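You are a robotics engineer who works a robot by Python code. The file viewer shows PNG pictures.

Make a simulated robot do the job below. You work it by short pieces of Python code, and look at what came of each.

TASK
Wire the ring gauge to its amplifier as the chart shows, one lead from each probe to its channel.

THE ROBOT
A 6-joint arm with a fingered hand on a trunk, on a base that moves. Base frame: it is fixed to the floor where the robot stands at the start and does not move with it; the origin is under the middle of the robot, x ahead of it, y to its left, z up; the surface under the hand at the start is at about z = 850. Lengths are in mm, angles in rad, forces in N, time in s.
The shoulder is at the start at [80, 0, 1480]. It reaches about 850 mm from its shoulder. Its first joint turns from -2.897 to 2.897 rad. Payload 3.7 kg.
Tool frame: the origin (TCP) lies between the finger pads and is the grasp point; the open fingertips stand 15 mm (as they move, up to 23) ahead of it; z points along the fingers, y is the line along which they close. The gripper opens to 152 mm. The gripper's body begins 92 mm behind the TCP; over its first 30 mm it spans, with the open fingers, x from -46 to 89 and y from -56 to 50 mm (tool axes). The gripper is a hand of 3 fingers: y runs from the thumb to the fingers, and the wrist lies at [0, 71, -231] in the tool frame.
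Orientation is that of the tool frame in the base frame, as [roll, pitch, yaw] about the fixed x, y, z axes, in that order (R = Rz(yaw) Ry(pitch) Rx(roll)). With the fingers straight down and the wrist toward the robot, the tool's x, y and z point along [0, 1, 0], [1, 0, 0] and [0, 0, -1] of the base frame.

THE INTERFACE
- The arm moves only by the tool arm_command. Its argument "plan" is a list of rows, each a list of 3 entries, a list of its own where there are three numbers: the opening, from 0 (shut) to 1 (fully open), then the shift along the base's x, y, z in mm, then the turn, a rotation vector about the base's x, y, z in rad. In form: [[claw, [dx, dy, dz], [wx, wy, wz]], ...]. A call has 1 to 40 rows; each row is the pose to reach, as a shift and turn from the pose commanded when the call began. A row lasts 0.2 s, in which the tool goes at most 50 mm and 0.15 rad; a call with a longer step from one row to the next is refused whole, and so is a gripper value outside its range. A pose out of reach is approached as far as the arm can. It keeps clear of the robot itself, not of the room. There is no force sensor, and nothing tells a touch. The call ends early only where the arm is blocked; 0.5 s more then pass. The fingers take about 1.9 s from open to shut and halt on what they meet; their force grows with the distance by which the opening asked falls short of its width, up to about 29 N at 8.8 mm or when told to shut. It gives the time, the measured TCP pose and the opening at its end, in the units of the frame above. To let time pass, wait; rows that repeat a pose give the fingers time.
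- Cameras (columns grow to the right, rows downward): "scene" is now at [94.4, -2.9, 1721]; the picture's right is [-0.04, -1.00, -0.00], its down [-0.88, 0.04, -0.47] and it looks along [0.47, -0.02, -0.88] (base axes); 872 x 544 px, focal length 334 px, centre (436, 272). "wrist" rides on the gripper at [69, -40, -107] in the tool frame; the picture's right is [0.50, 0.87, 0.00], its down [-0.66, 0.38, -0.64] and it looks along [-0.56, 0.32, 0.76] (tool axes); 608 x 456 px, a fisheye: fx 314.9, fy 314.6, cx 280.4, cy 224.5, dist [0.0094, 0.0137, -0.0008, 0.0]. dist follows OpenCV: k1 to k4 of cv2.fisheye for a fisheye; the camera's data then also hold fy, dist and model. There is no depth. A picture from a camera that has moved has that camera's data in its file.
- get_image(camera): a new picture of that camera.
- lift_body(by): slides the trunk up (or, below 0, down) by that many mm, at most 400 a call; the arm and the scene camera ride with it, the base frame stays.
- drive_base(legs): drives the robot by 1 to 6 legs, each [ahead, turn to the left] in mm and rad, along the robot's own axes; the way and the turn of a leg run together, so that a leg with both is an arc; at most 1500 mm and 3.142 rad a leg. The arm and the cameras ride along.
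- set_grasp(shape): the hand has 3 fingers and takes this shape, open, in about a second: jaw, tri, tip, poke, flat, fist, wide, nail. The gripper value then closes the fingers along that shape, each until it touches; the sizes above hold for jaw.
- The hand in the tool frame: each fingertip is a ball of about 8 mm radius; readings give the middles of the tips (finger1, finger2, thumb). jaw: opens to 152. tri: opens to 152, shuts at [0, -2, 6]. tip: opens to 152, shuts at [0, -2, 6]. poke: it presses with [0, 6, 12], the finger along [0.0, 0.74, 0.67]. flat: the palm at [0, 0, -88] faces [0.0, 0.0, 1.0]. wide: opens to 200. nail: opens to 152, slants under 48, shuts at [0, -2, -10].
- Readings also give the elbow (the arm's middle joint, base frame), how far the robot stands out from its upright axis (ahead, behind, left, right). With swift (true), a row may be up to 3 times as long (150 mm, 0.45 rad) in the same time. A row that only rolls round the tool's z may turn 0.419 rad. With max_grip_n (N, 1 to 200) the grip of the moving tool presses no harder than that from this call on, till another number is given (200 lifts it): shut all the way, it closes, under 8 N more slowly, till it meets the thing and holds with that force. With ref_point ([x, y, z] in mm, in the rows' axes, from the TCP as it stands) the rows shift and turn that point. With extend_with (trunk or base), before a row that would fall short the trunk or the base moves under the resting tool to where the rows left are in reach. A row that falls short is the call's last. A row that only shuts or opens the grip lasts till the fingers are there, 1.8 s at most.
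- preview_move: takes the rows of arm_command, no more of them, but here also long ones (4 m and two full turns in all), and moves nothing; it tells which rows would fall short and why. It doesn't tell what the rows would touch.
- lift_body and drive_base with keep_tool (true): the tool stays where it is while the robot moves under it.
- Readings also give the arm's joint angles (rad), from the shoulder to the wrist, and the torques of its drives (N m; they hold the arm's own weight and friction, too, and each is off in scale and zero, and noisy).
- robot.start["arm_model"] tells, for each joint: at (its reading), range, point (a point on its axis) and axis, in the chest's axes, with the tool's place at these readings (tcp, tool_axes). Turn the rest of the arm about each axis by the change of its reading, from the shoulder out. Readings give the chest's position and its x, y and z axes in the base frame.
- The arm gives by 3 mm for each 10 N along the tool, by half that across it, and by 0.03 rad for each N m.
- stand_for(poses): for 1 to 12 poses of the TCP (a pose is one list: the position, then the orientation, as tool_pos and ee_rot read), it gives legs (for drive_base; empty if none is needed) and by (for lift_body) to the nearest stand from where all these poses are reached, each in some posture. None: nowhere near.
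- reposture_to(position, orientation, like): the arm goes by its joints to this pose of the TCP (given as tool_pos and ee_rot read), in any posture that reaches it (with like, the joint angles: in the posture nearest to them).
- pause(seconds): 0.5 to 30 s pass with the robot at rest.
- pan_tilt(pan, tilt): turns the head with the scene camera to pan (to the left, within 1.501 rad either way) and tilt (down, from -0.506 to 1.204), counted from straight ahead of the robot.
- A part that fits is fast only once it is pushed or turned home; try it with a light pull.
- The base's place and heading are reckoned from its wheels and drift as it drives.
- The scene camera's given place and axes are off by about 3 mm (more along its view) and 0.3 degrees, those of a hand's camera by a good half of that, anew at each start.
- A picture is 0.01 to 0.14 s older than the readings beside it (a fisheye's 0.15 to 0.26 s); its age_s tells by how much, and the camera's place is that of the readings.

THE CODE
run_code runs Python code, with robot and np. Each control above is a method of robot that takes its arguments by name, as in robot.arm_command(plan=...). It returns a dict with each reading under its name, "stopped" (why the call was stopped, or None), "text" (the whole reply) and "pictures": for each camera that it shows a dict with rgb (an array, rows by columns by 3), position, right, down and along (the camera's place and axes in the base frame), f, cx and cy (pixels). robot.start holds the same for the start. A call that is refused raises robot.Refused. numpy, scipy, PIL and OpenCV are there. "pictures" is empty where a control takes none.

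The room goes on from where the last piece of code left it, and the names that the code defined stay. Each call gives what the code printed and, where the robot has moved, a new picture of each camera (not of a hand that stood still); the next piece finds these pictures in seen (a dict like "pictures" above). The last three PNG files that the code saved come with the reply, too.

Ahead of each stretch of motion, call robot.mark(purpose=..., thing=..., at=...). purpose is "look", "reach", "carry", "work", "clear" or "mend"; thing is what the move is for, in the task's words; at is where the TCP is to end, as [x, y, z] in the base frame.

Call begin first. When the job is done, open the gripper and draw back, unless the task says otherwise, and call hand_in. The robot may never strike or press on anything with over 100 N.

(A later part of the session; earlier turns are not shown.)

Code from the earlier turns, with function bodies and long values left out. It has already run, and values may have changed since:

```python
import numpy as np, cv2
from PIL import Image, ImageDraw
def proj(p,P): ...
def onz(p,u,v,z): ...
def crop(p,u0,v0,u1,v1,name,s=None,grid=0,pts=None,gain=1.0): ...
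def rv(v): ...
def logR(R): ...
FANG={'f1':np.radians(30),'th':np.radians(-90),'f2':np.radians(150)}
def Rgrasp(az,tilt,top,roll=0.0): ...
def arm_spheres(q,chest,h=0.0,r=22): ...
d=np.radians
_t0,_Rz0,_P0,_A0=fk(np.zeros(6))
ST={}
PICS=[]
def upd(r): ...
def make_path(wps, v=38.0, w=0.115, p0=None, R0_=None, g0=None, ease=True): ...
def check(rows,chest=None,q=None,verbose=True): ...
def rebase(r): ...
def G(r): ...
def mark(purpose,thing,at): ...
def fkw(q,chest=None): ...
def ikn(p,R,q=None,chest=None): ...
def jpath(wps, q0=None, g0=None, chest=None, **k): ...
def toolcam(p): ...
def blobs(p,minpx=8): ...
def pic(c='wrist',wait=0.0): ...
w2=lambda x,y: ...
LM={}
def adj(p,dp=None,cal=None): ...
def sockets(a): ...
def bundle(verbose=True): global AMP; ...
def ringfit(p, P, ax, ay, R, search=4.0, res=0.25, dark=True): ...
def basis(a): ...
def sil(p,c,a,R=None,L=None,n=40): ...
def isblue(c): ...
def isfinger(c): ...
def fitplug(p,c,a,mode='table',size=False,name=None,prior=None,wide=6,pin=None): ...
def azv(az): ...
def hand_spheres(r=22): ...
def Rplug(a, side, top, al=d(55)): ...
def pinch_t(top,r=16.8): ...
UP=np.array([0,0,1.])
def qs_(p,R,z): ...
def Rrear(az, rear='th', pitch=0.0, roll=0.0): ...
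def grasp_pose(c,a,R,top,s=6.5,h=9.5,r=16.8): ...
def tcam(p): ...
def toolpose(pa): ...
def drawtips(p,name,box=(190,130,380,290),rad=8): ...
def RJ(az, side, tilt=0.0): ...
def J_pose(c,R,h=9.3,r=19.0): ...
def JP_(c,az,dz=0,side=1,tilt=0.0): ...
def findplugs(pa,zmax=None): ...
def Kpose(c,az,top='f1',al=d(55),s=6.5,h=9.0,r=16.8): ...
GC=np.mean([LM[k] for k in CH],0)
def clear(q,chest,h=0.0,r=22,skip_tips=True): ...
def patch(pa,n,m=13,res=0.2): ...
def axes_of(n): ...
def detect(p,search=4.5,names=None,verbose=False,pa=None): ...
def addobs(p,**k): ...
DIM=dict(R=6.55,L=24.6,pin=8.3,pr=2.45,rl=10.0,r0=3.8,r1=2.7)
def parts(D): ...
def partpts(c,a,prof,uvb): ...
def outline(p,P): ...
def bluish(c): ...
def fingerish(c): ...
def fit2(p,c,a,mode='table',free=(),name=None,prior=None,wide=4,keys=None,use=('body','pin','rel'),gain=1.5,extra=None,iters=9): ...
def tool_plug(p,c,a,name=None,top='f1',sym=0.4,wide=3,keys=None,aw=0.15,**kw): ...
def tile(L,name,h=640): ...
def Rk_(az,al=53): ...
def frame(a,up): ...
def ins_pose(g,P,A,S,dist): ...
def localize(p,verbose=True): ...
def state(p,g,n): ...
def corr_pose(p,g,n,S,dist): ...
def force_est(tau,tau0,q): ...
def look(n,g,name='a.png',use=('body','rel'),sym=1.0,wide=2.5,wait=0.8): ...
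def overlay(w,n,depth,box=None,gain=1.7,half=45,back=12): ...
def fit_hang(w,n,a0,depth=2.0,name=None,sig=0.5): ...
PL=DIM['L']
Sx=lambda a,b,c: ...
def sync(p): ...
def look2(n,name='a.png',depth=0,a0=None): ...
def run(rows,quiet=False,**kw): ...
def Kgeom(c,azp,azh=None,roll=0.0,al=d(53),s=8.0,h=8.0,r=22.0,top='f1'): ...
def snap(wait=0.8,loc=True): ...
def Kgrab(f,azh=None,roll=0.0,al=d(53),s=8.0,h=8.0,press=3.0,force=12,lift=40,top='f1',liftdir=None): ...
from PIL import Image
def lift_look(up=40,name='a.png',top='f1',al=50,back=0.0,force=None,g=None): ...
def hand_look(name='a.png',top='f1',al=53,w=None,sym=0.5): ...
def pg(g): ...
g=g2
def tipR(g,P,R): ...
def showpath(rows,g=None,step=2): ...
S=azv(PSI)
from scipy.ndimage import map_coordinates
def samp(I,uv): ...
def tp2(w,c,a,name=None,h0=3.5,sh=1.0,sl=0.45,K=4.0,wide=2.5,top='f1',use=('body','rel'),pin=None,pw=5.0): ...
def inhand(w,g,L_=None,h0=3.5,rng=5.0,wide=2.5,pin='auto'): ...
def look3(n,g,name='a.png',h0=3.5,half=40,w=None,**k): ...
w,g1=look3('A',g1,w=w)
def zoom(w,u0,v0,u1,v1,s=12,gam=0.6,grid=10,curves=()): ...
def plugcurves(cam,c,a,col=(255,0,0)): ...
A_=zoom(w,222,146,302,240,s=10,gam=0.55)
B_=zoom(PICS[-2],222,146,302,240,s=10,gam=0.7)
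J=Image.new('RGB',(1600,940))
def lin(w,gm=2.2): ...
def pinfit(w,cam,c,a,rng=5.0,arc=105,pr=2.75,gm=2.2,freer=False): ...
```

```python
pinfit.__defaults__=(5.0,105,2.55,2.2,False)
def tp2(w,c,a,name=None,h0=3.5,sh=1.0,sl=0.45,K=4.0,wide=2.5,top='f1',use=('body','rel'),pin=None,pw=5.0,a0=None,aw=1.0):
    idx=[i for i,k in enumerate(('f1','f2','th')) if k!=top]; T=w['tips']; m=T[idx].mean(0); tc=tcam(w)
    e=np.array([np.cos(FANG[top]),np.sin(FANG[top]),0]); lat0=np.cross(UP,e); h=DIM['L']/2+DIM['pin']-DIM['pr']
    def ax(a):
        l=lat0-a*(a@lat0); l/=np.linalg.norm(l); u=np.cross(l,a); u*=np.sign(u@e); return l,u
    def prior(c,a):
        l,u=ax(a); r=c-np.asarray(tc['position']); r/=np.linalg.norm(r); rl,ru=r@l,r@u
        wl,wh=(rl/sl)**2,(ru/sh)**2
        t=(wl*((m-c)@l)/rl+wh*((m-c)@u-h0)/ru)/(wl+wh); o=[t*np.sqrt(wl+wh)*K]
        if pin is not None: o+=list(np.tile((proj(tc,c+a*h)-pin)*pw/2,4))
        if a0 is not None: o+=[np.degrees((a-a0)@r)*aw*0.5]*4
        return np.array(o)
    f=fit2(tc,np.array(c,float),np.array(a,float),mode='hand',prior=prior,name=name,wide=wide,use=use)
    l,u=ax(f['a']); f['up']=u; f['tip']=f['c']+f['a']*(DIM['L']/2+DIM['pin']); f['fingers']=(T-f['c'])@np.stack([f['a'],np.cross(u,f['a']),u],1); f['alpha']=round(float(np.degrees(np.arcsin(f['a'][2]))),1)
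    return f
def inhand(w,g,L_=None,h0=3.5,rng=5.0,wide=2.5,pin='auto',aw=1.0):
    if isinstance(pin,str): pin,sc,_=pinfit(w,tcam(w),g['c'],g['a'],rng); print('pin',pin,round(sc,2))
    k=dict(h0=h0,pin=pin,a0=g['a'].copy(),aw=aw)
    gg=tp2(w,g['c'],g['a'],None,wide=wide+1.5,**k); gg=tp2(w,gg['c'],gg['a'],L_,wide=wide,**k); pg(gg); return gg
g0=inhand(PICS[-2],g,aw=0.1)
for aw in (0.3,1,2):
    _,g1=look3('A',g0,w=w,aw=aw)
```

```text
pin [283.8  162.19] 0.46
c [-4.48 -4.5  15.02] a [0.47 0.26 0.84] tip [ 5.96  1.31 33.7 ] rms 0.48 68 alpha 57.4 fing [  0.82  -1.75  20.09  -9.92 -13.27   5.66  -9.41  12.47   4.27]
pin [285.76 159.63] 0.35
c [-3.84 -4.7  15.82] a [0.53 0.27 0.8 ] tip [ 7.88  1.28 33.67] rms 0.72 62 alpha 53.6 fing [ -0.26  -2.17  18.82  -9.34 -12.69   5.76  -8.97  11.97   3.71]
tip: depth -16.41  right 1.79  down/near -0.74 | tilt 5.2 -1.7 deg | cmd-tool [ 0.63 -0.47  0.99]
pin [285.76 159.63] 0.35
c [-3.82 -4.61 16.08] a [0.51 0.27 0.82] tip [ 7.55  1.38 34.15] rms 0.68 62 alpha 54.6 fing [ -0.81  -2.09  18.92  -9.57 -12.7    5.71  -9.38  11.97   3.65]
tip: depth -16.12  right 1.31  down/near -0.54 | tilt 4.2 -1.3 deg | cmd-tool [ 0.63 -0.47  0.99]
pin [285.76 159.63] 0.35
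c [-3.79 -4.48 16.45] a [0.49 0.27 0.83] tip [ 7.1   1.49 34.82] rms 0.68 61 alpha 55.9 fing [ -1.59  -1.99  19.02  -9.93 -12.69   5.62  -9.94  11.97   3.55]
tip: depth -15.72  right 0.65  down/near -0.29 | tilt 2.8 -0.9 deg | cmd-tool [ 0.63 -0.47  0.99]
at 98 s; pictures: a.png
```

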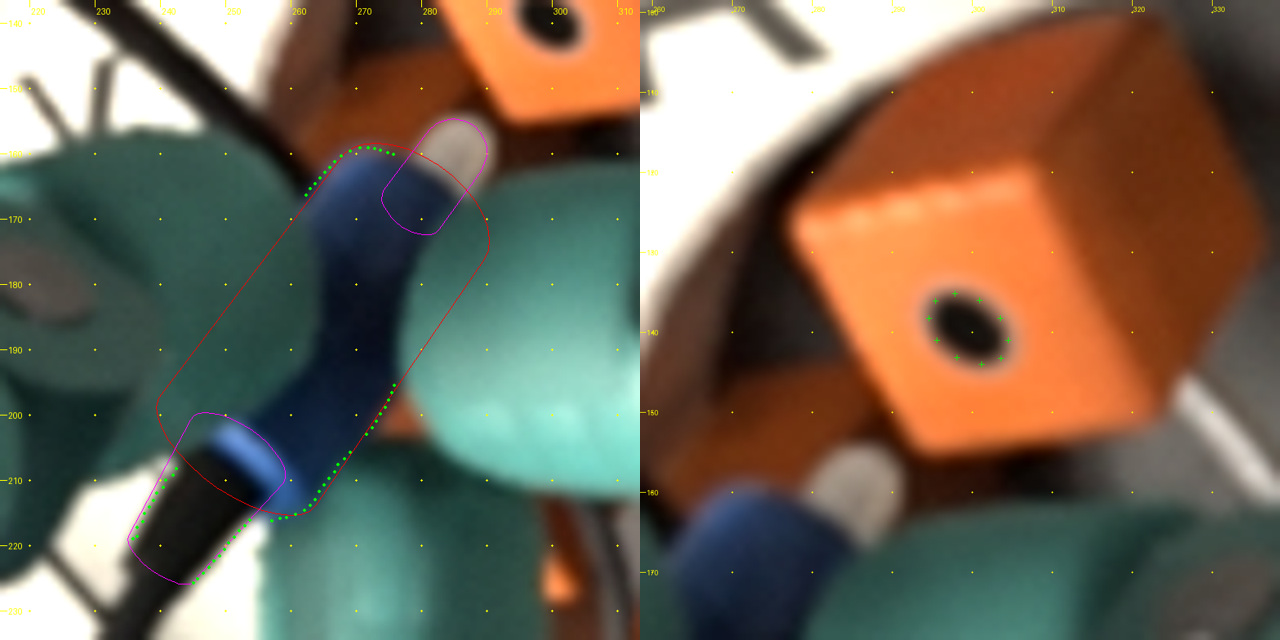

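```python
def ray_in(w,g,n,S,back=5.0,over=1.3,push=2.0,hb=1.0,turn=True):
    pa=adj(w); tp,tR=toolpose(pa); A=-axes_of(n)[2]
    P,R=ins_pose(g,LM[n],A,S,hb-2.55)
    if not turn: R=tR; P=LM[n]-A*(hb-2.55)-R@g['tip']
    r=R@(g['tip']-g['a']*2.55-np.asarray(tcam(w)['position'])); r/=np.linalg.norm(r)
    off=ST['cp']-tp; Rc=R@tR.T@ST['cR']; P=P+off; gg=ST['cg']
    P0=P-r*back; rows=[]
    D=np.linalg.norm(P0-ST['cp'])
    if D>8: rows+=make_path([(P0-A*2.5-r*1.0,Rc,gg)],v=14)
    rows+=[(P0,Rc,gg),(P-r*back*0.45,Rc,gg),(P+r*0.2,Rc,gg),(P+r*over+A*push*0.3,Rc,gg),(P+r*over+A*push,Rc,gg)]
    print('ray',r,'turn',np.round(np.degrees(logR(Rc@ST['cR'].T)),1)); return rows
rows=ray_in(w,g1,'A',S); check(rows)
for r_ in rows: print(r_[0])
mark('work','plug into probe A',rows[-1][0])
run(rows)
w,hh=look2('A',depth=2)
```

```text
ray [-0.35  0.72 -0.6 ] turn [2.8 0.9 0.3]
rows 6 q end [-0.24  0.11  1.42  0.83 -0.7   2.75] min q5 -0.73 min q3 1.42 {'amp': (22, 34, 0), 'chart': (116, 12, 0), 'gauge': (34, 17, 5), 'wall': (558, 0, 0), 'table': (68, 19, 5), 'ring': (10, 17, 5), 'plugs': (33, 24, 4)}
[549.53 226.37 934.52]
[549.18 227.08 931.42]
[548.22 229.06 929.76]
[547.36 230.82 928.29]
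[546.97 231.61 927.03]
[546.97 231.61 925.63]
t 100.1 p [548.3, 232.3, 925.5] e [-2.829, 0.507, -1.069] gap 12.0 tips [[8.9, 6.6, 4.4], [-9.8, 6.1, 5.3], [0.5, -13.0, 4.5]] 
  q [-0.251, 0.106, 0.0, 1.428, 0.812, -0.688, 2.763] tau [0.5, 10.38, -0.55, 6.22, 0.41, 0.62, 0.19] chest [71.5, 1.2, 1479.0] stop None
  err [ 1.33  0.69 -0.13] [-0.01 -0.01 -0.  ]
loc ['B', 'C', 'D', 'G'] [-0.34 -0.64 -0.96] [-0.5  0.2  0.5] res [0.13 0.04 0.04 0.19]
too few edges 5
tip depth 2.0 right 0.0 down 0.0; tilt right 0.0 down 0.0; rms 0.00 n 0
cmd-tool [ 0.43 -0.84  0.22] fingers(in,right,down) [-19.41  18.75   5.58 -27.89   3.76  12.94 -28.67   5.86  -8.66]
at 100 s; pictures: scene, wrist, a.png
```

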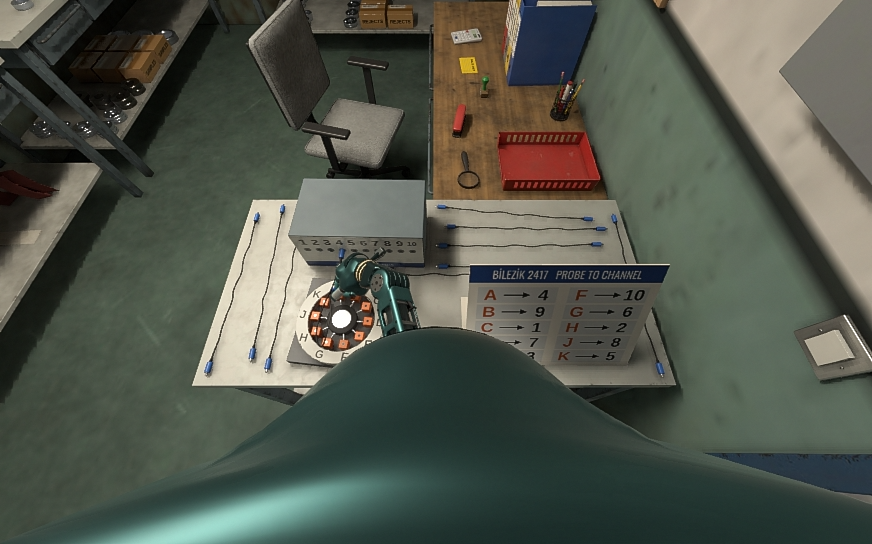

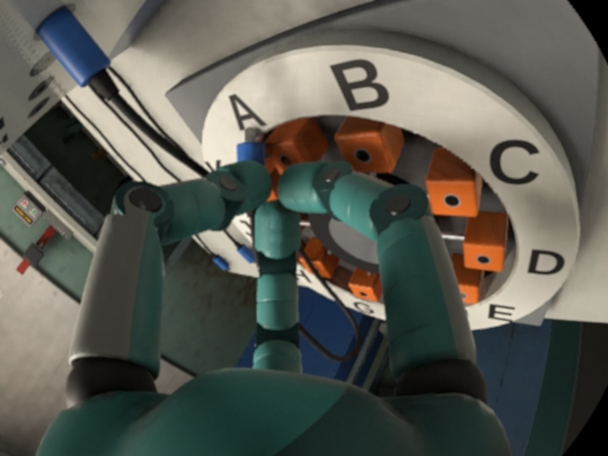

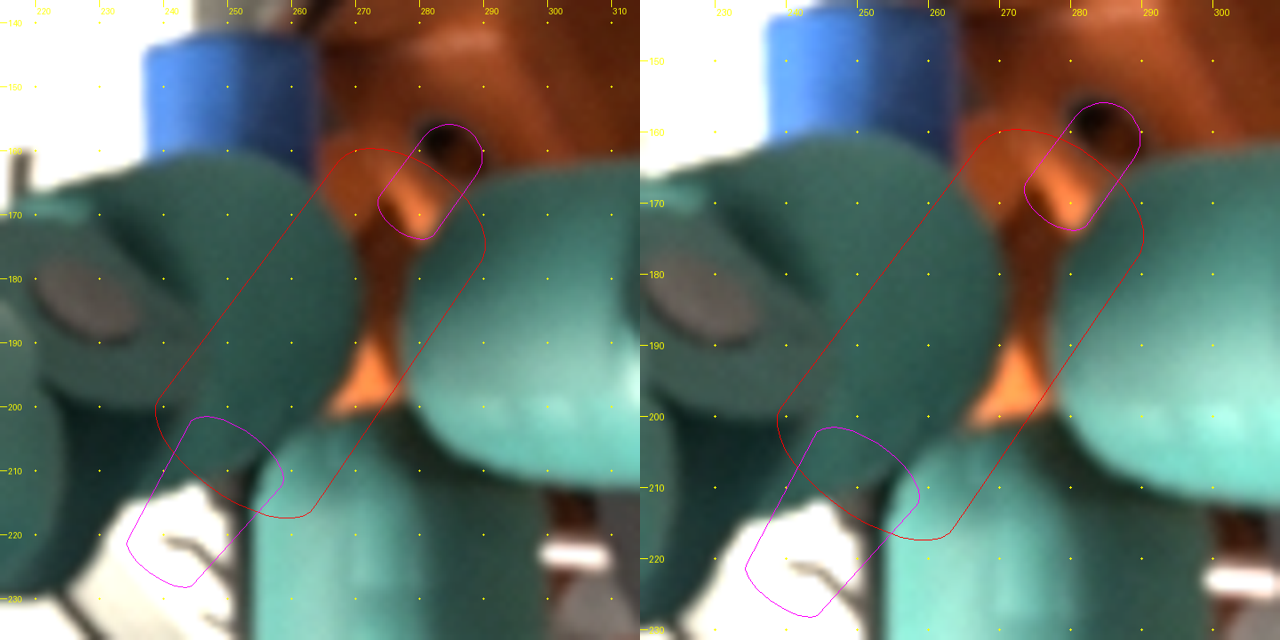

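```python
pa=adj(w)
for z in (898,901,904):
    print(z,onz(pa,253,133,z),onz(pa,250,150,z),onz(pa,252,212,z))
print(LM['A'],LM['K'],GC)
s=robot.get_image(camera='scene')['pictures']['scene']
tile([zoom(w,200,110,310,240,s=7,gam=0.7),zoom(s,290,235,400,365,s=7,gam=0.8)],'a.png')
print(robot.start['arm_model'].keys() if isinstance(robot.start['arm_model'],dict) else None); print([k for k in robot.start.keys()])
```

```text
898 [571.   249.13 898.  ] [562.77 260.03 898.  ] [518.19 303.91 898.  ]
901 [572.14 245.38 901.  ] [564.17 255.93 901.  ] [521.   298.42 901.  ]
904 [573.27 241.62 904.  ] [565.57 251.83 904.  ] [523.81 292.94 904.  ]
[550.09 244.66 896.24] [530.04 282.77 896.26] [482.76 231.58 893.89]
dict_keys(['at', 'range', 'point', 'axis', 'slides', 'tcp', 'tool_axes'])
['stopped', 'text', 'clock', 'tool_pos', 'ee_rot', 'finger_gap', 'shape', 'fingertips', 'joint angles', 'joint torques', 'elbow', 'trunk travel left (down, up)', 'robot x, y, heading', 'stands out', 'chest position', 'chest axes', 'head pan, tilt', 'pictures', 'arm_model']
at 100 s; pictures: a.png
```

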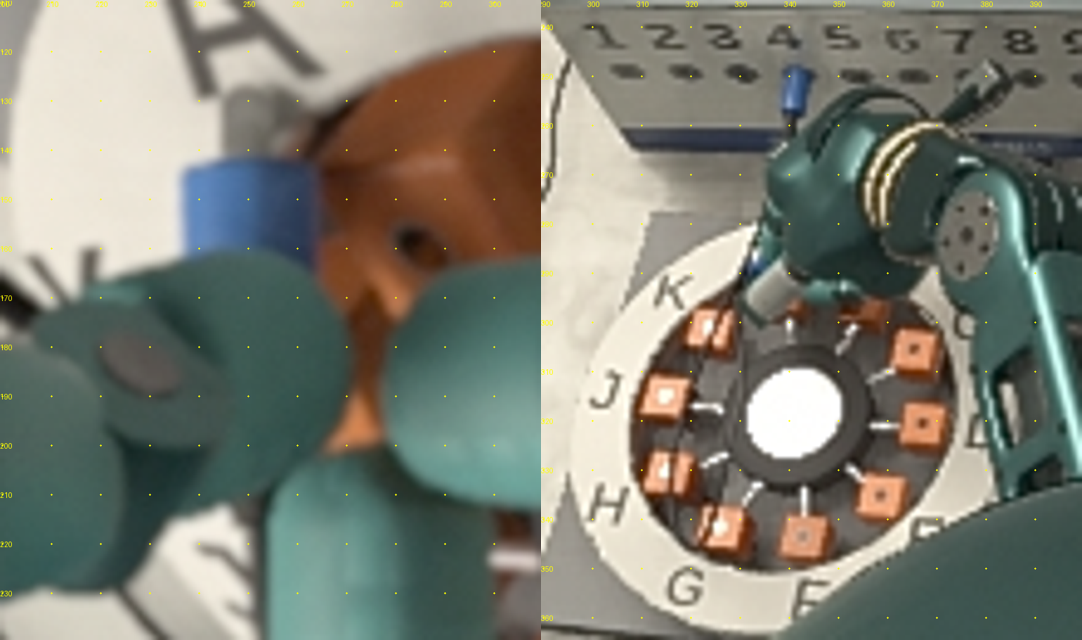

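```python
sync(w)
Rk=Rgrasp(d(-30),d(53),'f1',0.0); Pl=np.array([552,264,915.])-Rk[:,2]*40+UP*26
wps=[(ST['cp']+np.array([-3,-6,30.]),ST['cR'],G(18)),(Pl,Rk,G(24))]
rows=jpath(wps); check(rows); showpath(rows)
```

```text
rows 18 q end [-1.    0.21  1.42 -0.48 -1.    2.4 ] min q5 -1.00 min q3 1.42 {'amp': (27, 34, 0), 'chart': (121, 13, 0), 'gauge': (12, 27, 7), 'wall': (558, 0, 0), 'table': (69, 29, 9), 'ring': (-12, 27, 7), 'plugs': (46, 23, 0)}
0 [546. 231. 944.] z [ 0.05  0.57 -0.82] q [-0.24  0.09  1.51  0.78 -0.74  2.82] 
2 [532. 206. 930.] z [ 0.01  0.4  -0.92] q [-0.26  0.08  1.57  0.57 -0.86  2.86] 
4 [519. 193. 910.] z [-0.01  0.2  -0.98] q [-0.34  0.09  1.56  0.38 -0.91  2.84] 
6 [513. 189. 900.] z [ 0.03  0.01 -1.  ] q [-0.44  0.1   1.55  0.21 -0.95  2.8 ] 
8 [513. 191. 899.] z [ 0.11 -0.16 -0.98] q [-0.55  0.11  1.53  0.06 -0.97  2.74] 
10 [516. 201. 906.] z [ 0.23 -0.29 -0.93] q [-0.65  0.13  1.51 -0.08 -0.99  2.67] 
12 [521. 218. 919.] z [ 0.37 -0.37 -0.85] q [-0.76  0.15  1.48 -0.21 -1.    2.6 ] 
14 [525. 242. 937.] z [ 0.52 -0.41 -0.75] q [-0.87  0.18  1.46 -0.33 -1.    2.51] 
16 [525. 272. 959.] z [ 0.66 -0.41 -0.63] q [-0.97  0.2   1.43 -0.45 -1.    2.43] 
17 [524. 280. 965.] z [ 0.69 -0.4  -0.6 ] q [-1.    0.21  1.42 -0.48 -1.    2.4 ]
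at 100 s; pictures: none, as the robot has not moved
```

```python
wps=[(ST['cp']+np.array([-4,-4,30.]),ST['cR'],G(18)),(Pl,Rk,G(24))]
rows=make_path(wps); check(rows); showpath(rows,step=3)
mark('mend','plug that slipped onto the gauge ring',Pl)
run(rows)
w=snap(); pa=adj(w); print(findplugs(pa))
zoom(w,200,80,380,260,s=6,gam=0.8).save('a.png')
```

```text
rows 18 q end [-1.    0.21  1.42 -0.48 -1.    2.4 ] min q5 -1.02 min q3 1.42 {'amp': (29, 34, 0), 'chart': (123, 13, 0), 'gauge': (56, 17, 0), 'wall': (558, 0, 0), 'table': (91, 19, 0), 'ring': (32, 17, 0), 'plugs': (49, 23, 0)}
0 [544. 229. 948.] z [ 0.05  0.55 -0.83] q [-0.24  0.08  1.54  0.75 -0.76  2.85] 
3 [537. 229. 959.] z [ 0.08  0.36 -0.93] q [-0.34  0.08  1.67  0.52 -0.87  2.82] 
6 [532. 231. 962.] z [ 0.17  0.13 -0.98] q [-0.48  0.09  1.72  0.3  -0.95  2.72] 
9 [528. 236. 964.] z [ 0.3  -0.09 -0.95] q [-0.63  0.11  1.72  0.07 -1.    2.62] 
12 [526. 248. 965.] z [ 0.46 -0.26 -0.85] q [-0.78  0.13  1.65 -0.15 -1.02  2.52] 
15 [524. 267. 965.] z [ 0.62 -0.37 -0.69] q [-0.93  0.17  1.52 -0.37 -1.01  2.44] 
17 [524. 280. 965.] z [ 0.69 -0.4  -0.6 ] q [-1.    0.21  1.42 -0.48 -1.    2.4 ] 
t 104.3 p [525.3, 280.2, 965.5] e [2.558, -0.76, 0.241] gap 30.7 tips [[20.2, 11.8, 5.7], [-19.2, 12.0, 5.4], [-0.5, -23.9, 6.5]] 
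  q [-0.99, 0.211, 0.0, 1.421, -0.471, -1.007, 2.4] tau [0.58, 11.45, -0.63, 6.21, -0.88, 0.6, -0.08] chest [71.5, 1.4, 1479.0] stop None
  err [0.97 0.23 0.43] [0. 0. 0.]
[(array([667.8 , 282.09, 856.6 ]), np.int32(339), array([220.76,  32.88])), (array([756.24, 133.89, 856.6 ]), np.int32(574), array([340.01,  46.4 ])), (array([673.13, 182.43, 856.6 ]), np.int32(247), array([301.44,  82.07])), (array([632.69, 182.45, 856.6 ]), np.int32(260), array([293.78, 116.93])), (array([571.28, 211.65, 856.6 ]), np.int32(190), array([257.15, 166.75])), (array([578.73, 201.85, 856.6 ]), np.int32(57), array([267.25, 162.32])), (array([556.55, 199.17, 856.6 ]), np.int32(242), array([264.1 , 187.26]))]
at 104 s; pictures: scene, wrist, a.png
```

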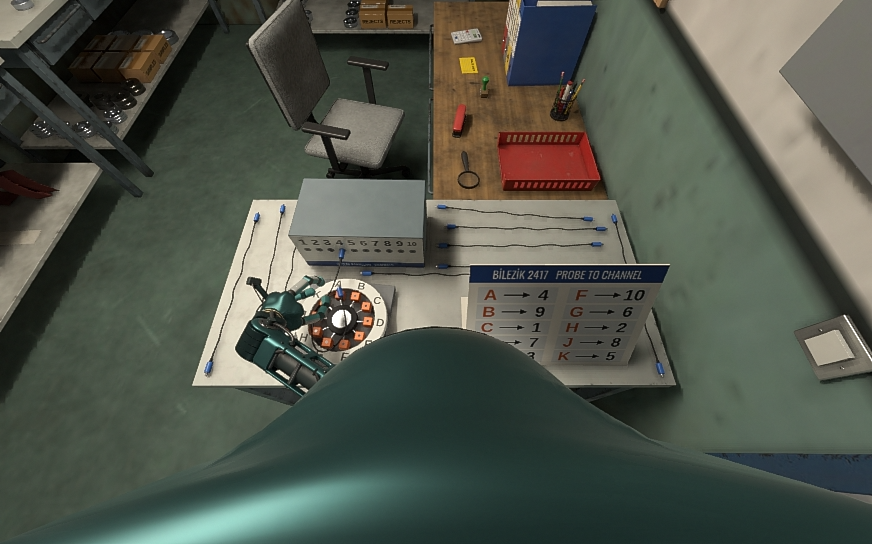

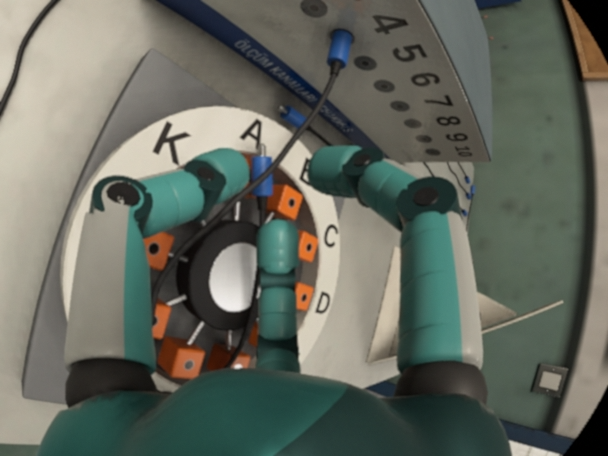

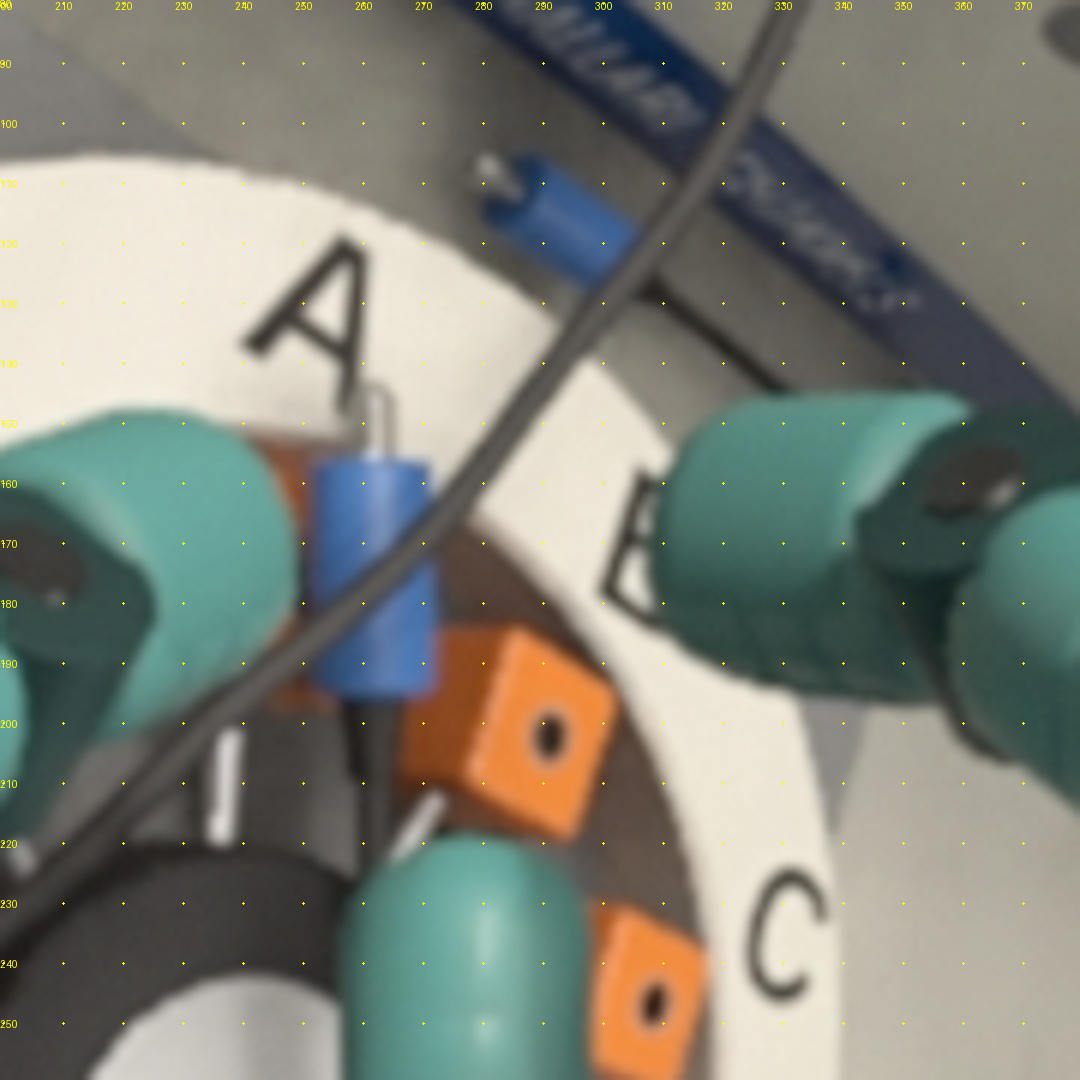

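```python
c0=onz(pa,262,176,903); a0=onz(pa,262.5,146,903)-c0; a0/=np.linalg.norm(a0); print(c0,a0)
L_=[]
for zc in (903,):
    f=fit2(pa,c0,a0,mode='hand',prior=lambda c,a:np.array([(c[2]-zc)/1.5]),name=L_,wide=4); print(f)
f=fit2(pa,c0,a0,mode='hand',name=L_,wide=4); print(f)
tile(L_,'a.png')
tp,tR=toolpose(pa); print(w['tips']@tR.T+tp)
s=robot.get_image(camera='scene')['pictures']['scene']; zoom(s,270,235,400,385,s=7,gam=0.8).save('b.png')
```

```text
[552.01 241.51 903.  ] [0.97 0.26 0.  ]
{'c': array([552.29, 241.51, 902.9 ]), 'a': array([0.95, 0.3 , 0.  ]), 'n': 108, 'rms': 0.64, 'az': 17.39389943692031}
{'c': array([552.3 , 241.51, 902.89]), 'a': array([0.95, 0.3 , 0.  ]), 'n': 108, 'rms': 0.64, 'az': 17.399044878459645}
[[540.83 270.54 980.89]
 [512.84 263.71 954.01]
 [532.93 298.8  951.85]]
at 104 s; pictures: a.png, b.png
```

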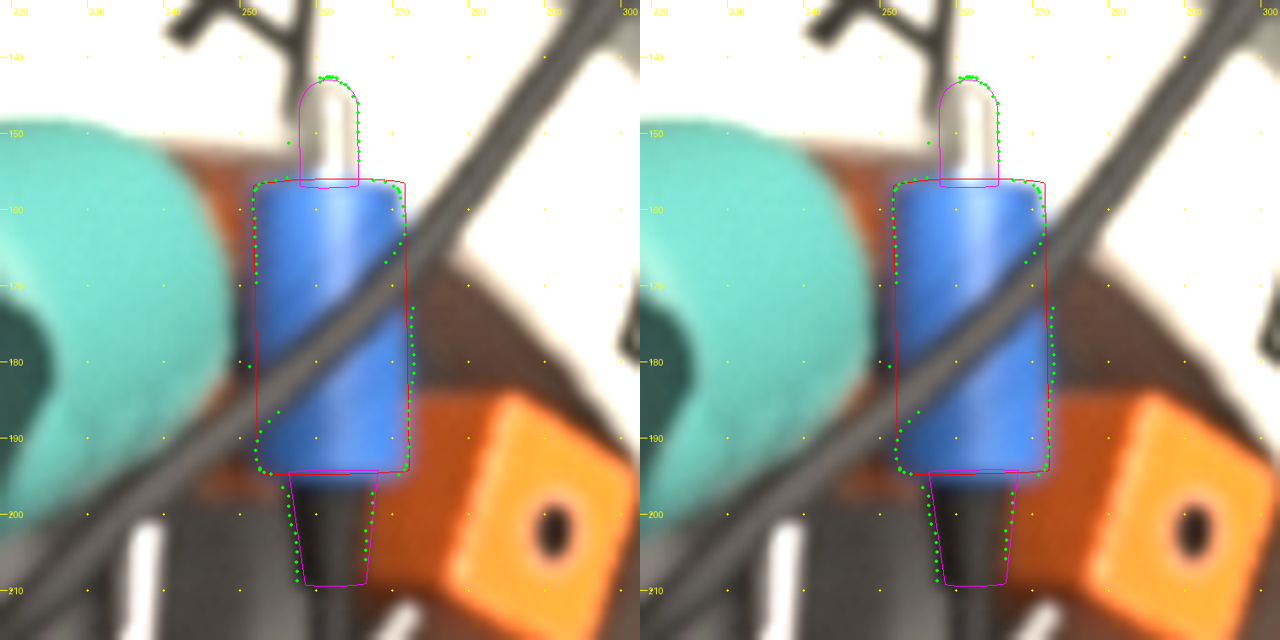

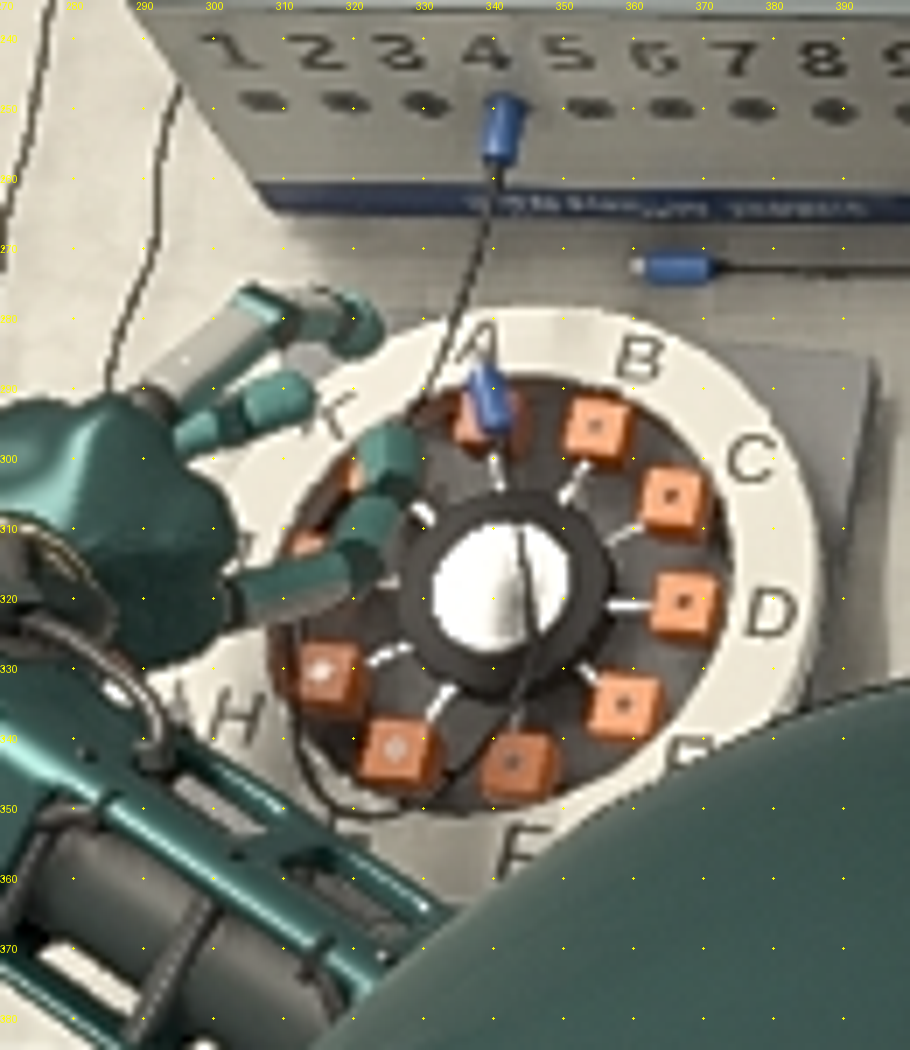

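```python
sync(w)
def Kgeom(c,azp,azh=None,roll=0.0,al=d(53),s=8.0,h=8.0,r=22.0,top='f1'):
    azh=azp if azh is None else azh
    R=Rgrasp(azh,al,top,roll); P=np.array(c,float)-azv(azp)*(PL/2-s)-azv(azh)*(0.5*(r-15)*np.cos(al)); P[2]=c[2]-6.7+h
    return P-R@pinch_t(top,r),R
Pk,Rk=Kgeom(f['c'],d(f['az']),None,0,d(52),12.0); print(Pk,ikn(Pk,Rk))
Pl=Pk-Rk[:,2]*30+UP*16
p0,R0=ST['cp'].copy(),ST['cR'].copy()
Rh=rv(logR(Rk@R0.T)*0.15)@R0
wps=[(p0+np.array([-8,8,14.]),R0,G(42)),(p0+np.array([-14,6,22.]),Rh,G(58)),(Pl+np.array([-6,10,18.]),rv(logR(Rk@R0.T)*0.8)@R0,G(36)),(Pl,Rk,G(24))]
rows=make_path(wps); check(rows); showpath(rows); print([round(r_[2],2) for r_ in rows])
```

```text
[551.5  241.26 916.55] [-0.47  0.01  1.5   0.61 -1.    0.73]
rows 12 q end [-0.48 -0.07  1.72  0.56 -1.11  0.83] min q5 -1.11 min q3 1.43 {'amp': (83, 24, 0), 'chart': (188, 12, 11), 'gauge': (33, 29, 11), 'wall': (558, 0, 0), 'table': (53, 29, 11), 'ring': (9, 29, 11), 'plugs': (69, 22, 11)}
0 [523. 283. 969.] z [ 0.69 -0.4  -0.6 ] q [-1.    0.21  1.43 -0.47 -1.02  2.4 ] 
2 [516. 288. 980.] z [ 0.69 -0.39 -0.6 ] q [-1.02  0.21  1.48 -0.47 -1.07  2.39] 
4 [511. 286. 988.] z [ 0.73 -0.31 -0.61] q [-1.01  0.14  1.6  -0.37 -1.06  2.23] 
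6 [514. 273. 984.] z [ 0.78 -0.14 -0.61] q [-0.9   0.03  1.73 -0.11 -1.    1.86] 
8 [520. 252. 974.] z [ 0.79  0.03 -0.61] q [-0.72 -0.06  1.79  0.22 -1.    1.39] 
10 [527. 237. 957.] z [ 0.76  0.2  -0.62] q [-0.53 -0.08  1.75  0.51 -1.09  0.93] 
11 [529. 234. 951.] z [ 0.75  0.24 -0.62] q [-0.48 -0.07  1.72  0.56 -1.11  0.83] 
[np.float64(0.26), np.float64(0.36), np.float64(0.46), np.float64(0.56), np.float64(0.66), np.float64(0.6), np.float64(0.54), np.float64(0.48), np.float64(0.42), np.float64(0.36), np.float64(0.26), np.float64(0.21)]
at 104 s; pictures: none, as the robot has not moved
```

```python
q=ikn(Pl,Rk); S_=arm_spheres(q,ST['chest'],0.0,24)
for i in range(14,len(S_)): print(i,np.round(S_[i]),np.round(Rk.T@(S_[i,:3]-Pl)))
print(clear(q,ST['chest'],r=24)); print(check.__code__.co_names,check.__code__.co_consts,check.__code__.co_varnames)
```

```text
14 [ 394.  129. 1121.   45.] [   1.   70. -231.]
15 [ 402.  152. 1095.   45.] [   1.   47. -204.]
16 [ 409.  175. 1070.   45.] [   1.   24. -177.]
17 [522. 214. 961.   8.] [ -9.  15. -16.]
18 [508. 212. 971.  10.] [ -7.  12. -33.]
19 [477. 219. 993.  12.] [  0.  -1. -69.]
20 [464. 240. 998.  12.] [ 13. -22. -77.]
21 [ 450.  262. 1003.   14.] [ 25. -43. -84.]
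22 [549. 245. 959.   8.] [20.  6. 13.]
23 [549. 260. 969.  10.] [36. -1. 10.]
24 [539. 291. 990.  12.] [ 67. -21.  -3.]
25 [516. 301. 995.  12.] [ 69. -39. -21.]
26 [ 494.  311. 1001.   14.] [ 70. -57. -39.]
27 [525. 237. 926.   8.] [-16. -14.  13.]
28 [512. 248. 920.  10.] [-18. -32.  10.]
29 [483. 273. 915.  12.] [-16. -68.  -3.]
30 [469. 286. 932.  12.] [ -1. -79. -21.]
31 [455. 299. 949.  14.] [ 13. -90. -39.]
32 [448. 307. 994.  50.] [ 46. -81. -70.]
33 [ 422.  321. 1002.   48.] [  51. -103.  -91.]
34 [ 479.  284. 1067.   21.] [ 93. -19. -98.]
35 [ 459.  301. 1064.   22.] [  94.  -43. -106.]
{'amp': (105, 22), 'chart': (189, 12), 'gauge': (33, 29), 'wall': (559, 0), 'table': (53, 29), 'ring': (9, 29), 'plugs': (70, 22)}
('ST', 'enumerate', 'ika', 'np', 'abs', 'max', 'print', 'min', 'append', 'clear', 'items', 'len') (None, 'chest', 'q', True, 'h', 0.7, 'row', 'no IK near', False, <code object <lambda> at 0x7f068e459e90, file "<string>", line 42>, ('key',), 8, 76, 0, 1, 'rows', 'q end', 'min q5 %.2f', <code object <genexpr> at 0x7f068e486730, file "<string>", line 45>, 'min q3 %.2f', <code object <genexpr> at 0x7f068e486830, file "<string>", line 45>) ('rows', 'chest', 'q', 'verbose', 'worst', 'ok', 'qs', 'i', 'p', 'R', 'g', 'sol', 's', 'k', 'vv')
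at 104 s; pictures: none, as the robot has not moved
```

```python
import types,dis
def gl(co):
    s_={i.argval for i in dis.get_instructions(co) if i.opname=='LOAD_GLOBAL'}
    for c_ in co.co_consts:
        if isinstance(c_,types.CodeType): s_|=gl(c_)
    return s_
use={}
for k,v in list(globals().items()):
    if isinstance(v,types.FunctionType) and v.__globals__ is globals():
        for n_ in gl(v.__code__):
            if n_ in globals() and not callable(globals()[n_]) and not isinstance(globals()[n_],types.ModuleType): use.setdefault(n_,[]).append(k)
for k,v in use.items(): print(k,v[:8])
print(robot.start['arm_model']['tool_axes'],robot.start['arm_model']['tcp']); print(_Rz0)
```

```text
JA ['fk']
T0 ['fk']
JP ['fk', 'ik_all']
Q0 ['fk']
R0 ['fk']
QR ['ik1', 'ika']
FANG ['Rgrasp', 'hand_spheres', 'Rplug', 'pinch_t', 'J_pose', 'tool_plug', 'hand_look', 'tp2']
OBS ['clear']
PLUGGED ['clear', 'detect']
GC ['clear']
SEEDS ['ik_all']
LU ['ika']
_P0 ['ika']
LF ['ika']
AU ['ika']
AF ['ika']
WOFF ['ika']
_Rz0 ['ika']
JI ['upd', 'force_est']
ST ['upd', 'show', 'make_path', 'check', 'toplan', 'run', 'rebase', 'pic']
robot ['run', 'pic', 'mark']
PICS ['pic']
CAL ['adj', 'bundle', 'tcam']
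OB ['bundle', 'addobs', 'localize']
AMP ['bundle']
LM ['bundle', 'patch', 'detect', 'localize', 'state', 'corr_pose', 'look', 'overlay']
CH ['bundle', 'detect']
PL ['sil', 'fitplug', 'grasp_pose', 'Kgeom']
PR ['sil', 'fitplug']
PIN ['fitplug']
PINR ['fitplug']
TZ ['grasp_pose', 'J_pose', 'findplugs']
MNT ['tcam']
CT ['tcam']
OFF ['JP_']
UP ['Kpose', 'patch', 'axes_of', 'Rk_', 'Sx', 'Kgrab', 'lift_look', 'hand_look']
TA ['patch', 'axes_of', 'Sx']
NA ['axes_of', 'Sx']
DIM ['tool_plug', 'fit2', 'overlay', 'fit_hang', 'look2', 'tp2', 'pinfit', 'plugcurves']
NTH ['partpts']
[[0.0003, 1.0, 0.0007], [1.0, -0.0003, -0.001], [-0.001, 0.0007, -1.0]] [448.8, -398.5, -343.4]
[[-0.    0.77  0.64]
 [ 1.    0.    0.  ]
 [ 0.    0.64 -0.77]]
at 104 s; pictures: none, as the robot has not moved
```

```python
R0=np.array(robot.start['arm_model']['tool_axes']).T
print(fkw(ST['q'],ST['chest']),ST['p'],ST['R'])
ok=check(rows)
print(clear(ikn(Pk,Rk),ST['chest'],r=22))
run(rows)
w=snap(); pa=adj(w); L_=[]
f=fit2(pa,f['c'],f['a'],mode='hand',prior=lambda c,a:np.array([(c[2]-902.9)/0.3,a[2]/0.02]),name=L_,wide=5); print(f); tile(L_,'a.png')
```

```text
(array([526.34, 280.07, 966.25]), array([[ 0.7 , -0.17,  0.69],
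       [ 0.17, -0.9 , -0.4 ],
       [ 0.69,  0.4 , -0.6 ]])) [525.3 280.2 965.5] [[ 0.7  -0.17  0.69]
 [ 0.17 -0.9  -0.4 ]
 [ 0.69  0.4  -0.6 ]]
rows 12 q end [-0.48 -0.07  1.72  0.56 -1.11  0.83] min q5 -1.11 min q3 1.43 {'amp': (105, 17, 8), 'chart': (188, 12, 11), 'gauge': (59, 22, 11), 'wall': (558, 0, 0), 'table': (92, 24, 11), 'ring': (35, 22, 11), 'plugs': (73, 17, 11)}
{'amp': (86, 17), 'chart': (179, 12), 'gauge': (26, 22), 'wall': (559, 0), 'table': (58, 24), 'ring': (2, 22), 'plugs': (52, 18)}
t 107.3 p [531.1, 234.1, 950.8] e [2.572, -0.752, 1.062] gap 36.9 tips [[21.7, 13.1, 5.4], [-23.4, 13.9, 5.9], [-0.7, -25.7, 6.1]] 
  q [-0.482, -0.063, 0.0, 1.71, 0.562, -1.117, 0.829] tau [0.61, 8.55, -0.78, 5.78, 0.32, 0.78, -0.09] chest [71.3, 1.3, 1479.0] stop None
  err [ 2.16 -0.09 -0.22] [ 0. -0.  0.]
{'c': array([552.43, 241.34, 902.73]), 'a': array([0.93, 0.36, 0.07]), 'n': 88, 'rms': 0.52, 'az': 20.916033463278293}
at 107 s; pictures: scene, wrist, a.png
```

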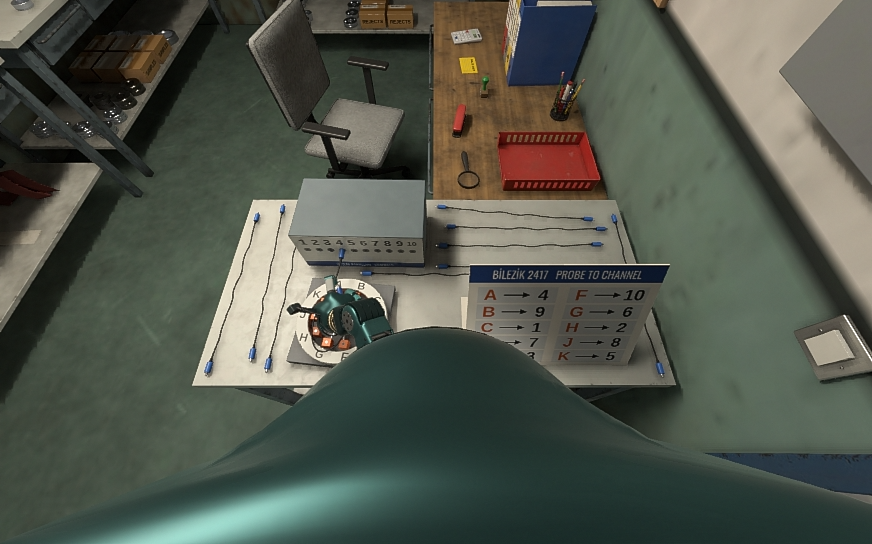

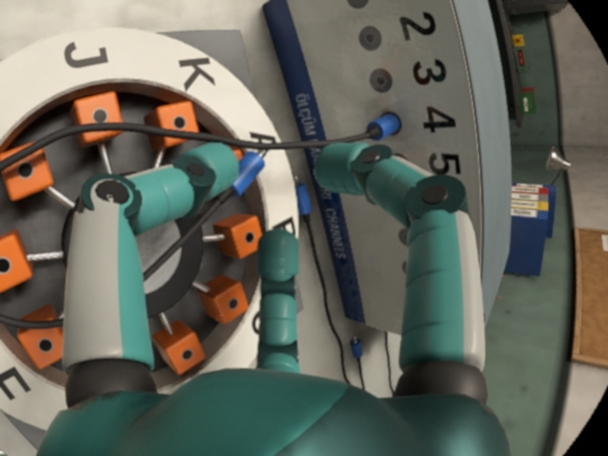

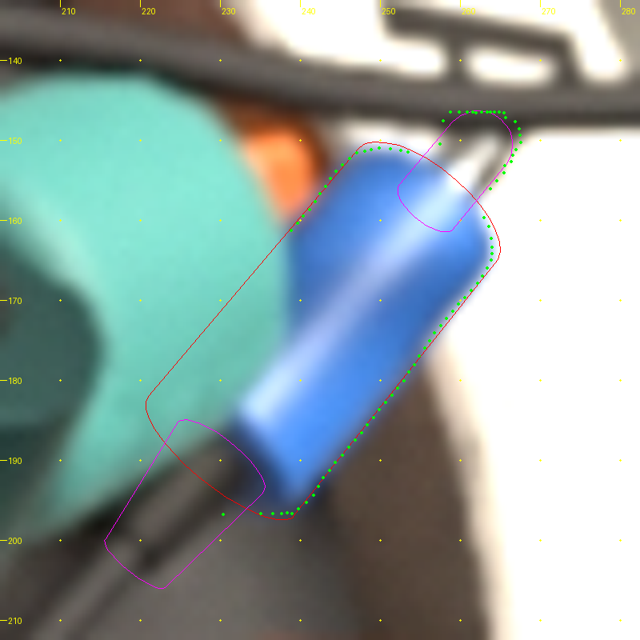

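```python
def Krows(f,azh=None,roll=0.0,al=d(52),s=12.0,h=8.3,press=2.5,top='f1',rend=14.0,v=16):
    Pk,Rk=Kgeom(f['c'],d(f['az']),azh,roll,al,s,h,22.0,top)
    rows=make_path([(Pk-Rk[:,2]*6+UP*7,Rk,G(22)),(Pk,Rk,G(22))],v=v)
    dz=0.5*np.sin(al)
    rows+=[(Pk-UP*(dz*2.5+press*0.4),Rk,G(19.5)),(Pk-UP*(dz*5+press*0.8),Rk,G(17)),(Pk-UP*(dz*6+press),Rk,G(rend))]
    return rows
def after_grab(f,name='a.png',zc=None):
    w=snap(); pa=adj(w); tp,tR=toolpose(pa); Tt=w['tips']@tR.T+tp; print('cmd-tool',ST['cp']-tp)
    zc=f['c'][2] if zc is None else zc; a=azv(d(f['az'])); l=np.cross(UP,a); c0=f['c']+l*((Tt[1:].mean(0)-f['c'])@l); L_=[]
    f2=fit2(pa,c0,a,mode='hand',prior=lambda c,a:np.array([(c[2]-zc)/0.1,a[2]/0.005]),name=L_,wide=5); print(f2)
    print('fingers',((Tt-f2['c'])@np.stack([f2['a'],np.cross(UP,f2['a']),UP],1)).ravel()); tile(L_,name); return w,f2
f=dict(c=np.array([552.35,241.45,902.9]),a=azv(d(18.5)),az=18.5)
sync(w); rows=Krows(f); check(rows)
mark('reach','plug that slipped onto probe A',rows[-1][0])
run(rows,max_grip_n=7)
w,f2=after_grab(f)
```

```text
rows 7 q end [-0.46  0.02  1.47  0.63 -1.01  0.69] min q5 -1.10 min q3 1.47 {'amp': (85, 17, 3), 'chart': (174, 12, 5), 'gauge': (24, 22, 5), 'wall': (558, 0, 0), 'table': (55, 24, 5), 'ring': (0, 22, 5), 'plugs': (51, 18, 3)}
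t 109.5 p [550.2, 242.6, 914.0] e [2.577, -0.759, 1.075] gap 17.8 tips [[7.1, 4.0, 1.6], [-12.0, 7.3, 4.6], [-0.1, -15.5, 6.6]] 
  q [-0.457, 0.016, 0.0, 1.477, 0.639, -1.009, 0.688] tau [2.5, 6.98, -0.72, 4.25, -0.72, 0.51, 0.32] chest [70.6, 0.5, 1478.8] stop None
  err [-1.36  1.42  2.  ] [ 0.01 -0.    0.  ]
cmd-tool [ 2.04 -1.28 -1.57]
{'c': array([551.42, 244.26, 902.87]), 'a': array([ 0.95,  0.31, -0.  ]), 'n': 62, 'rms': 0.59, 'az': 18.195774947783303}
fingers [  3.87  -1.05  16.14  -2.84 -13.37   2.45  -2.02  12.34   0.56]
at 109 s; pictures: scene, wrist, a.png
```

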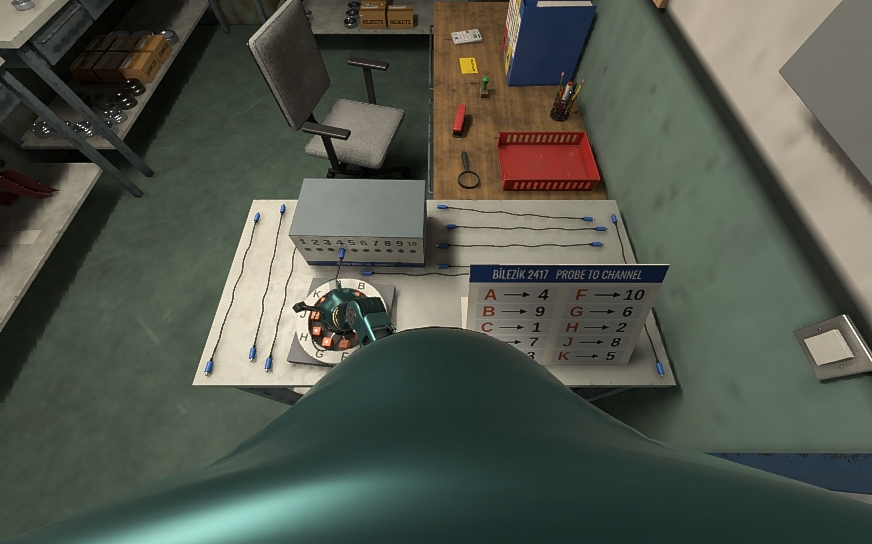

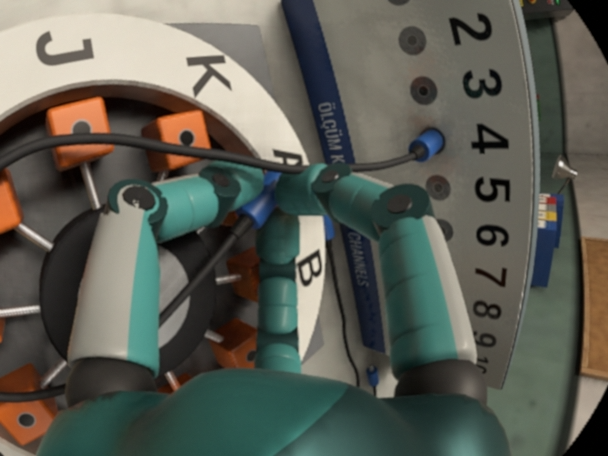

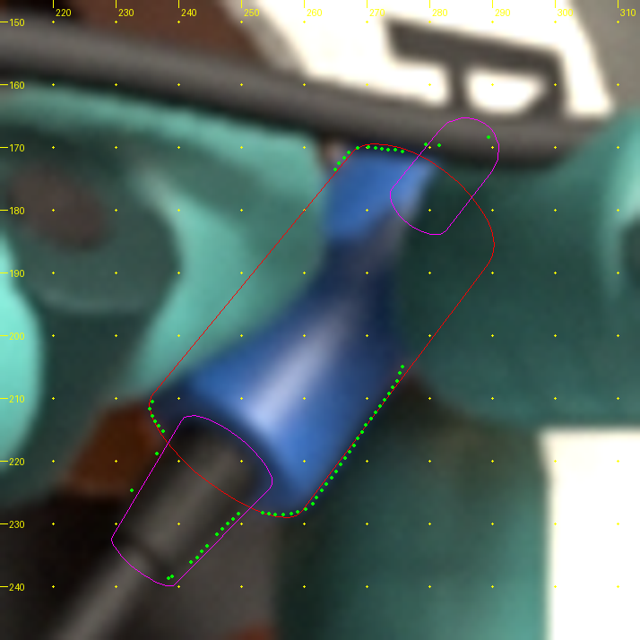

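```python
def g_from(w,f2):
    tp,tR=toolpose(adj(w)); c=tR.T@(f2['c']-tp); a=tR.T@f2['a']; u=tR.T@UP; u=u-a*(a@u); u/=np.linalg.norm(u)
    Tt=w['tips']; fg=(Tt-c)@np.stack([a,np.cross(u,a),u],1)
    return dict(c=c,a=a,up=u,tip=c+a*(DIM['L']/2+DIM['pin']),h=float(fg[1:,2].mean()))
g=g_from(w,f2); print(g); sync(w)
P,R=ins_pose(g,LM['A'],-UP,S,11)
Ra=ST['cR'].copy(); Pa=ST['cp'].copy(); 
Rb=Rplug(azv(d(-25))*np.cos(d(25))-UP*np.sin(d(25)),UP,'f1',d(52)); Rc=Rplug(azv(d(-75))*np.cos(d(62))-UP*np.sin(d(62)),azv(d(-78)),'f1',d(52))
wps=[(Pa+np.array([-3,-8,14.]),Ra,G(14)),(np.array([530,196,955.]),Rb,G(14)),(np.array([536,205,975.]),Rc,G(14)),(P+UP*22+np.array([-2,-8,0]),R,G(14)),(P,R,G(14))]
rows=make_path(wps,w=0.13); check(rows); showpath(rows,g)
```

```text
{'c': array([-5.54, -4.38,  8.45]), 'a': array([0.53, 0.31, 0.79]), 'up': array([ 0.69,  0.39, -0.61]), 'tip': array([ 6.19,  2.49, 25.97]), 'h': 1.5023134789034605}
rows 22 q end [-0.23  0.09  1.42  0.94 -0.66  2.67] min q5 -1.30 min q3 1.42 {'amp': (27, 34, 21), 'chart': (110, 13, 20), 'gauge': (40, 27, 0), 'wall': (558, 0, 0), 'table': (70, 19, 21), 'ring': (16, 27, 0), 'plugs': (38, 24, 21)}
0 [546. 234. 928.] z [ 0.75  0.25 -0.62] q [-0.44 -0.01  1.57  0.62 -1.07  0.73] tip [569. 242. 917.] az 17 el 0
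2 [539. 216. 942.] z [ 0.7   0.09 -0.71] q [-0.48 -0.02  1.69  0.49 -1.13  1.11] tip [561. 219. 928.] az 5 el -7
4 [533. 203. 949.] z [ 0.6  -0.05 -0.8 ] q [-0.51  0.01  1.74  0.39 -1.2   1.46] tip [554. 202. 932.] az -7 el -15
6 [530. 196. 953.] z [ 0.47 -0.16 -0.87] q [-0.53  0.08  1.73  0.3  -1.27  1.77] tip [548. 191. 934.] az -20 el -22
8 [530. 196. 959.] z [ 0.33 -0.17 -0.93] q [-0.51  0.13  1.72  0.31 -1.3   2.01] tip [544. 189. 937.] az -31 el -30
10 [531. 198. 965.] z [ 0.22 -0.1  -0.97] q [-0.46  0.15  1.72  0.35 -1.28  2.22] tip [542. 191. 942.] az -41 el -38
12 [533. 200. 971.] z [ 0.12 -0.01 -0.99] q [-0.41  0.17  1.72  0.39 -1.25  2.42] tip [540. 194. 945.] az -52 el -47
14 [535. 203. 974.] z [ 0.03  0.1  -0.99] q [-0.37  0.18  1.71  0.41 -1.2   2.63] tip [539. 199. 948.] az -64 el -56
16 [537. 206. 975.] z [-0.01  0.25 -0.97] q [-0.31  0.16  1.7   0.47 -1.12  2.79] tip [539. 207. 948.] az -76 el -66
18 [541. 214. 968.] z [ 0.02  0.45 -0.89] q [-0.24  0.11  1.65  0.65 -0.94  2.81] tip [543. 220. 942.] az -80 el -78
20 [546. 228. 950.] z [ 0.07  0.61 -0.79] q [-0.21  0.07  1.51  0.89 -0.72  2.75] tip [549. 238. 925.] az 84 el -90
21 [548. 234. 932.] z [ 0.07  0.61 -0.79] q [-0.23  0.09  1.42  0.94 -0.66  2.67] tip [550. 245. 907.] az 84 el -90
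at 109 s; pictures: none, as the robot has not moved
```

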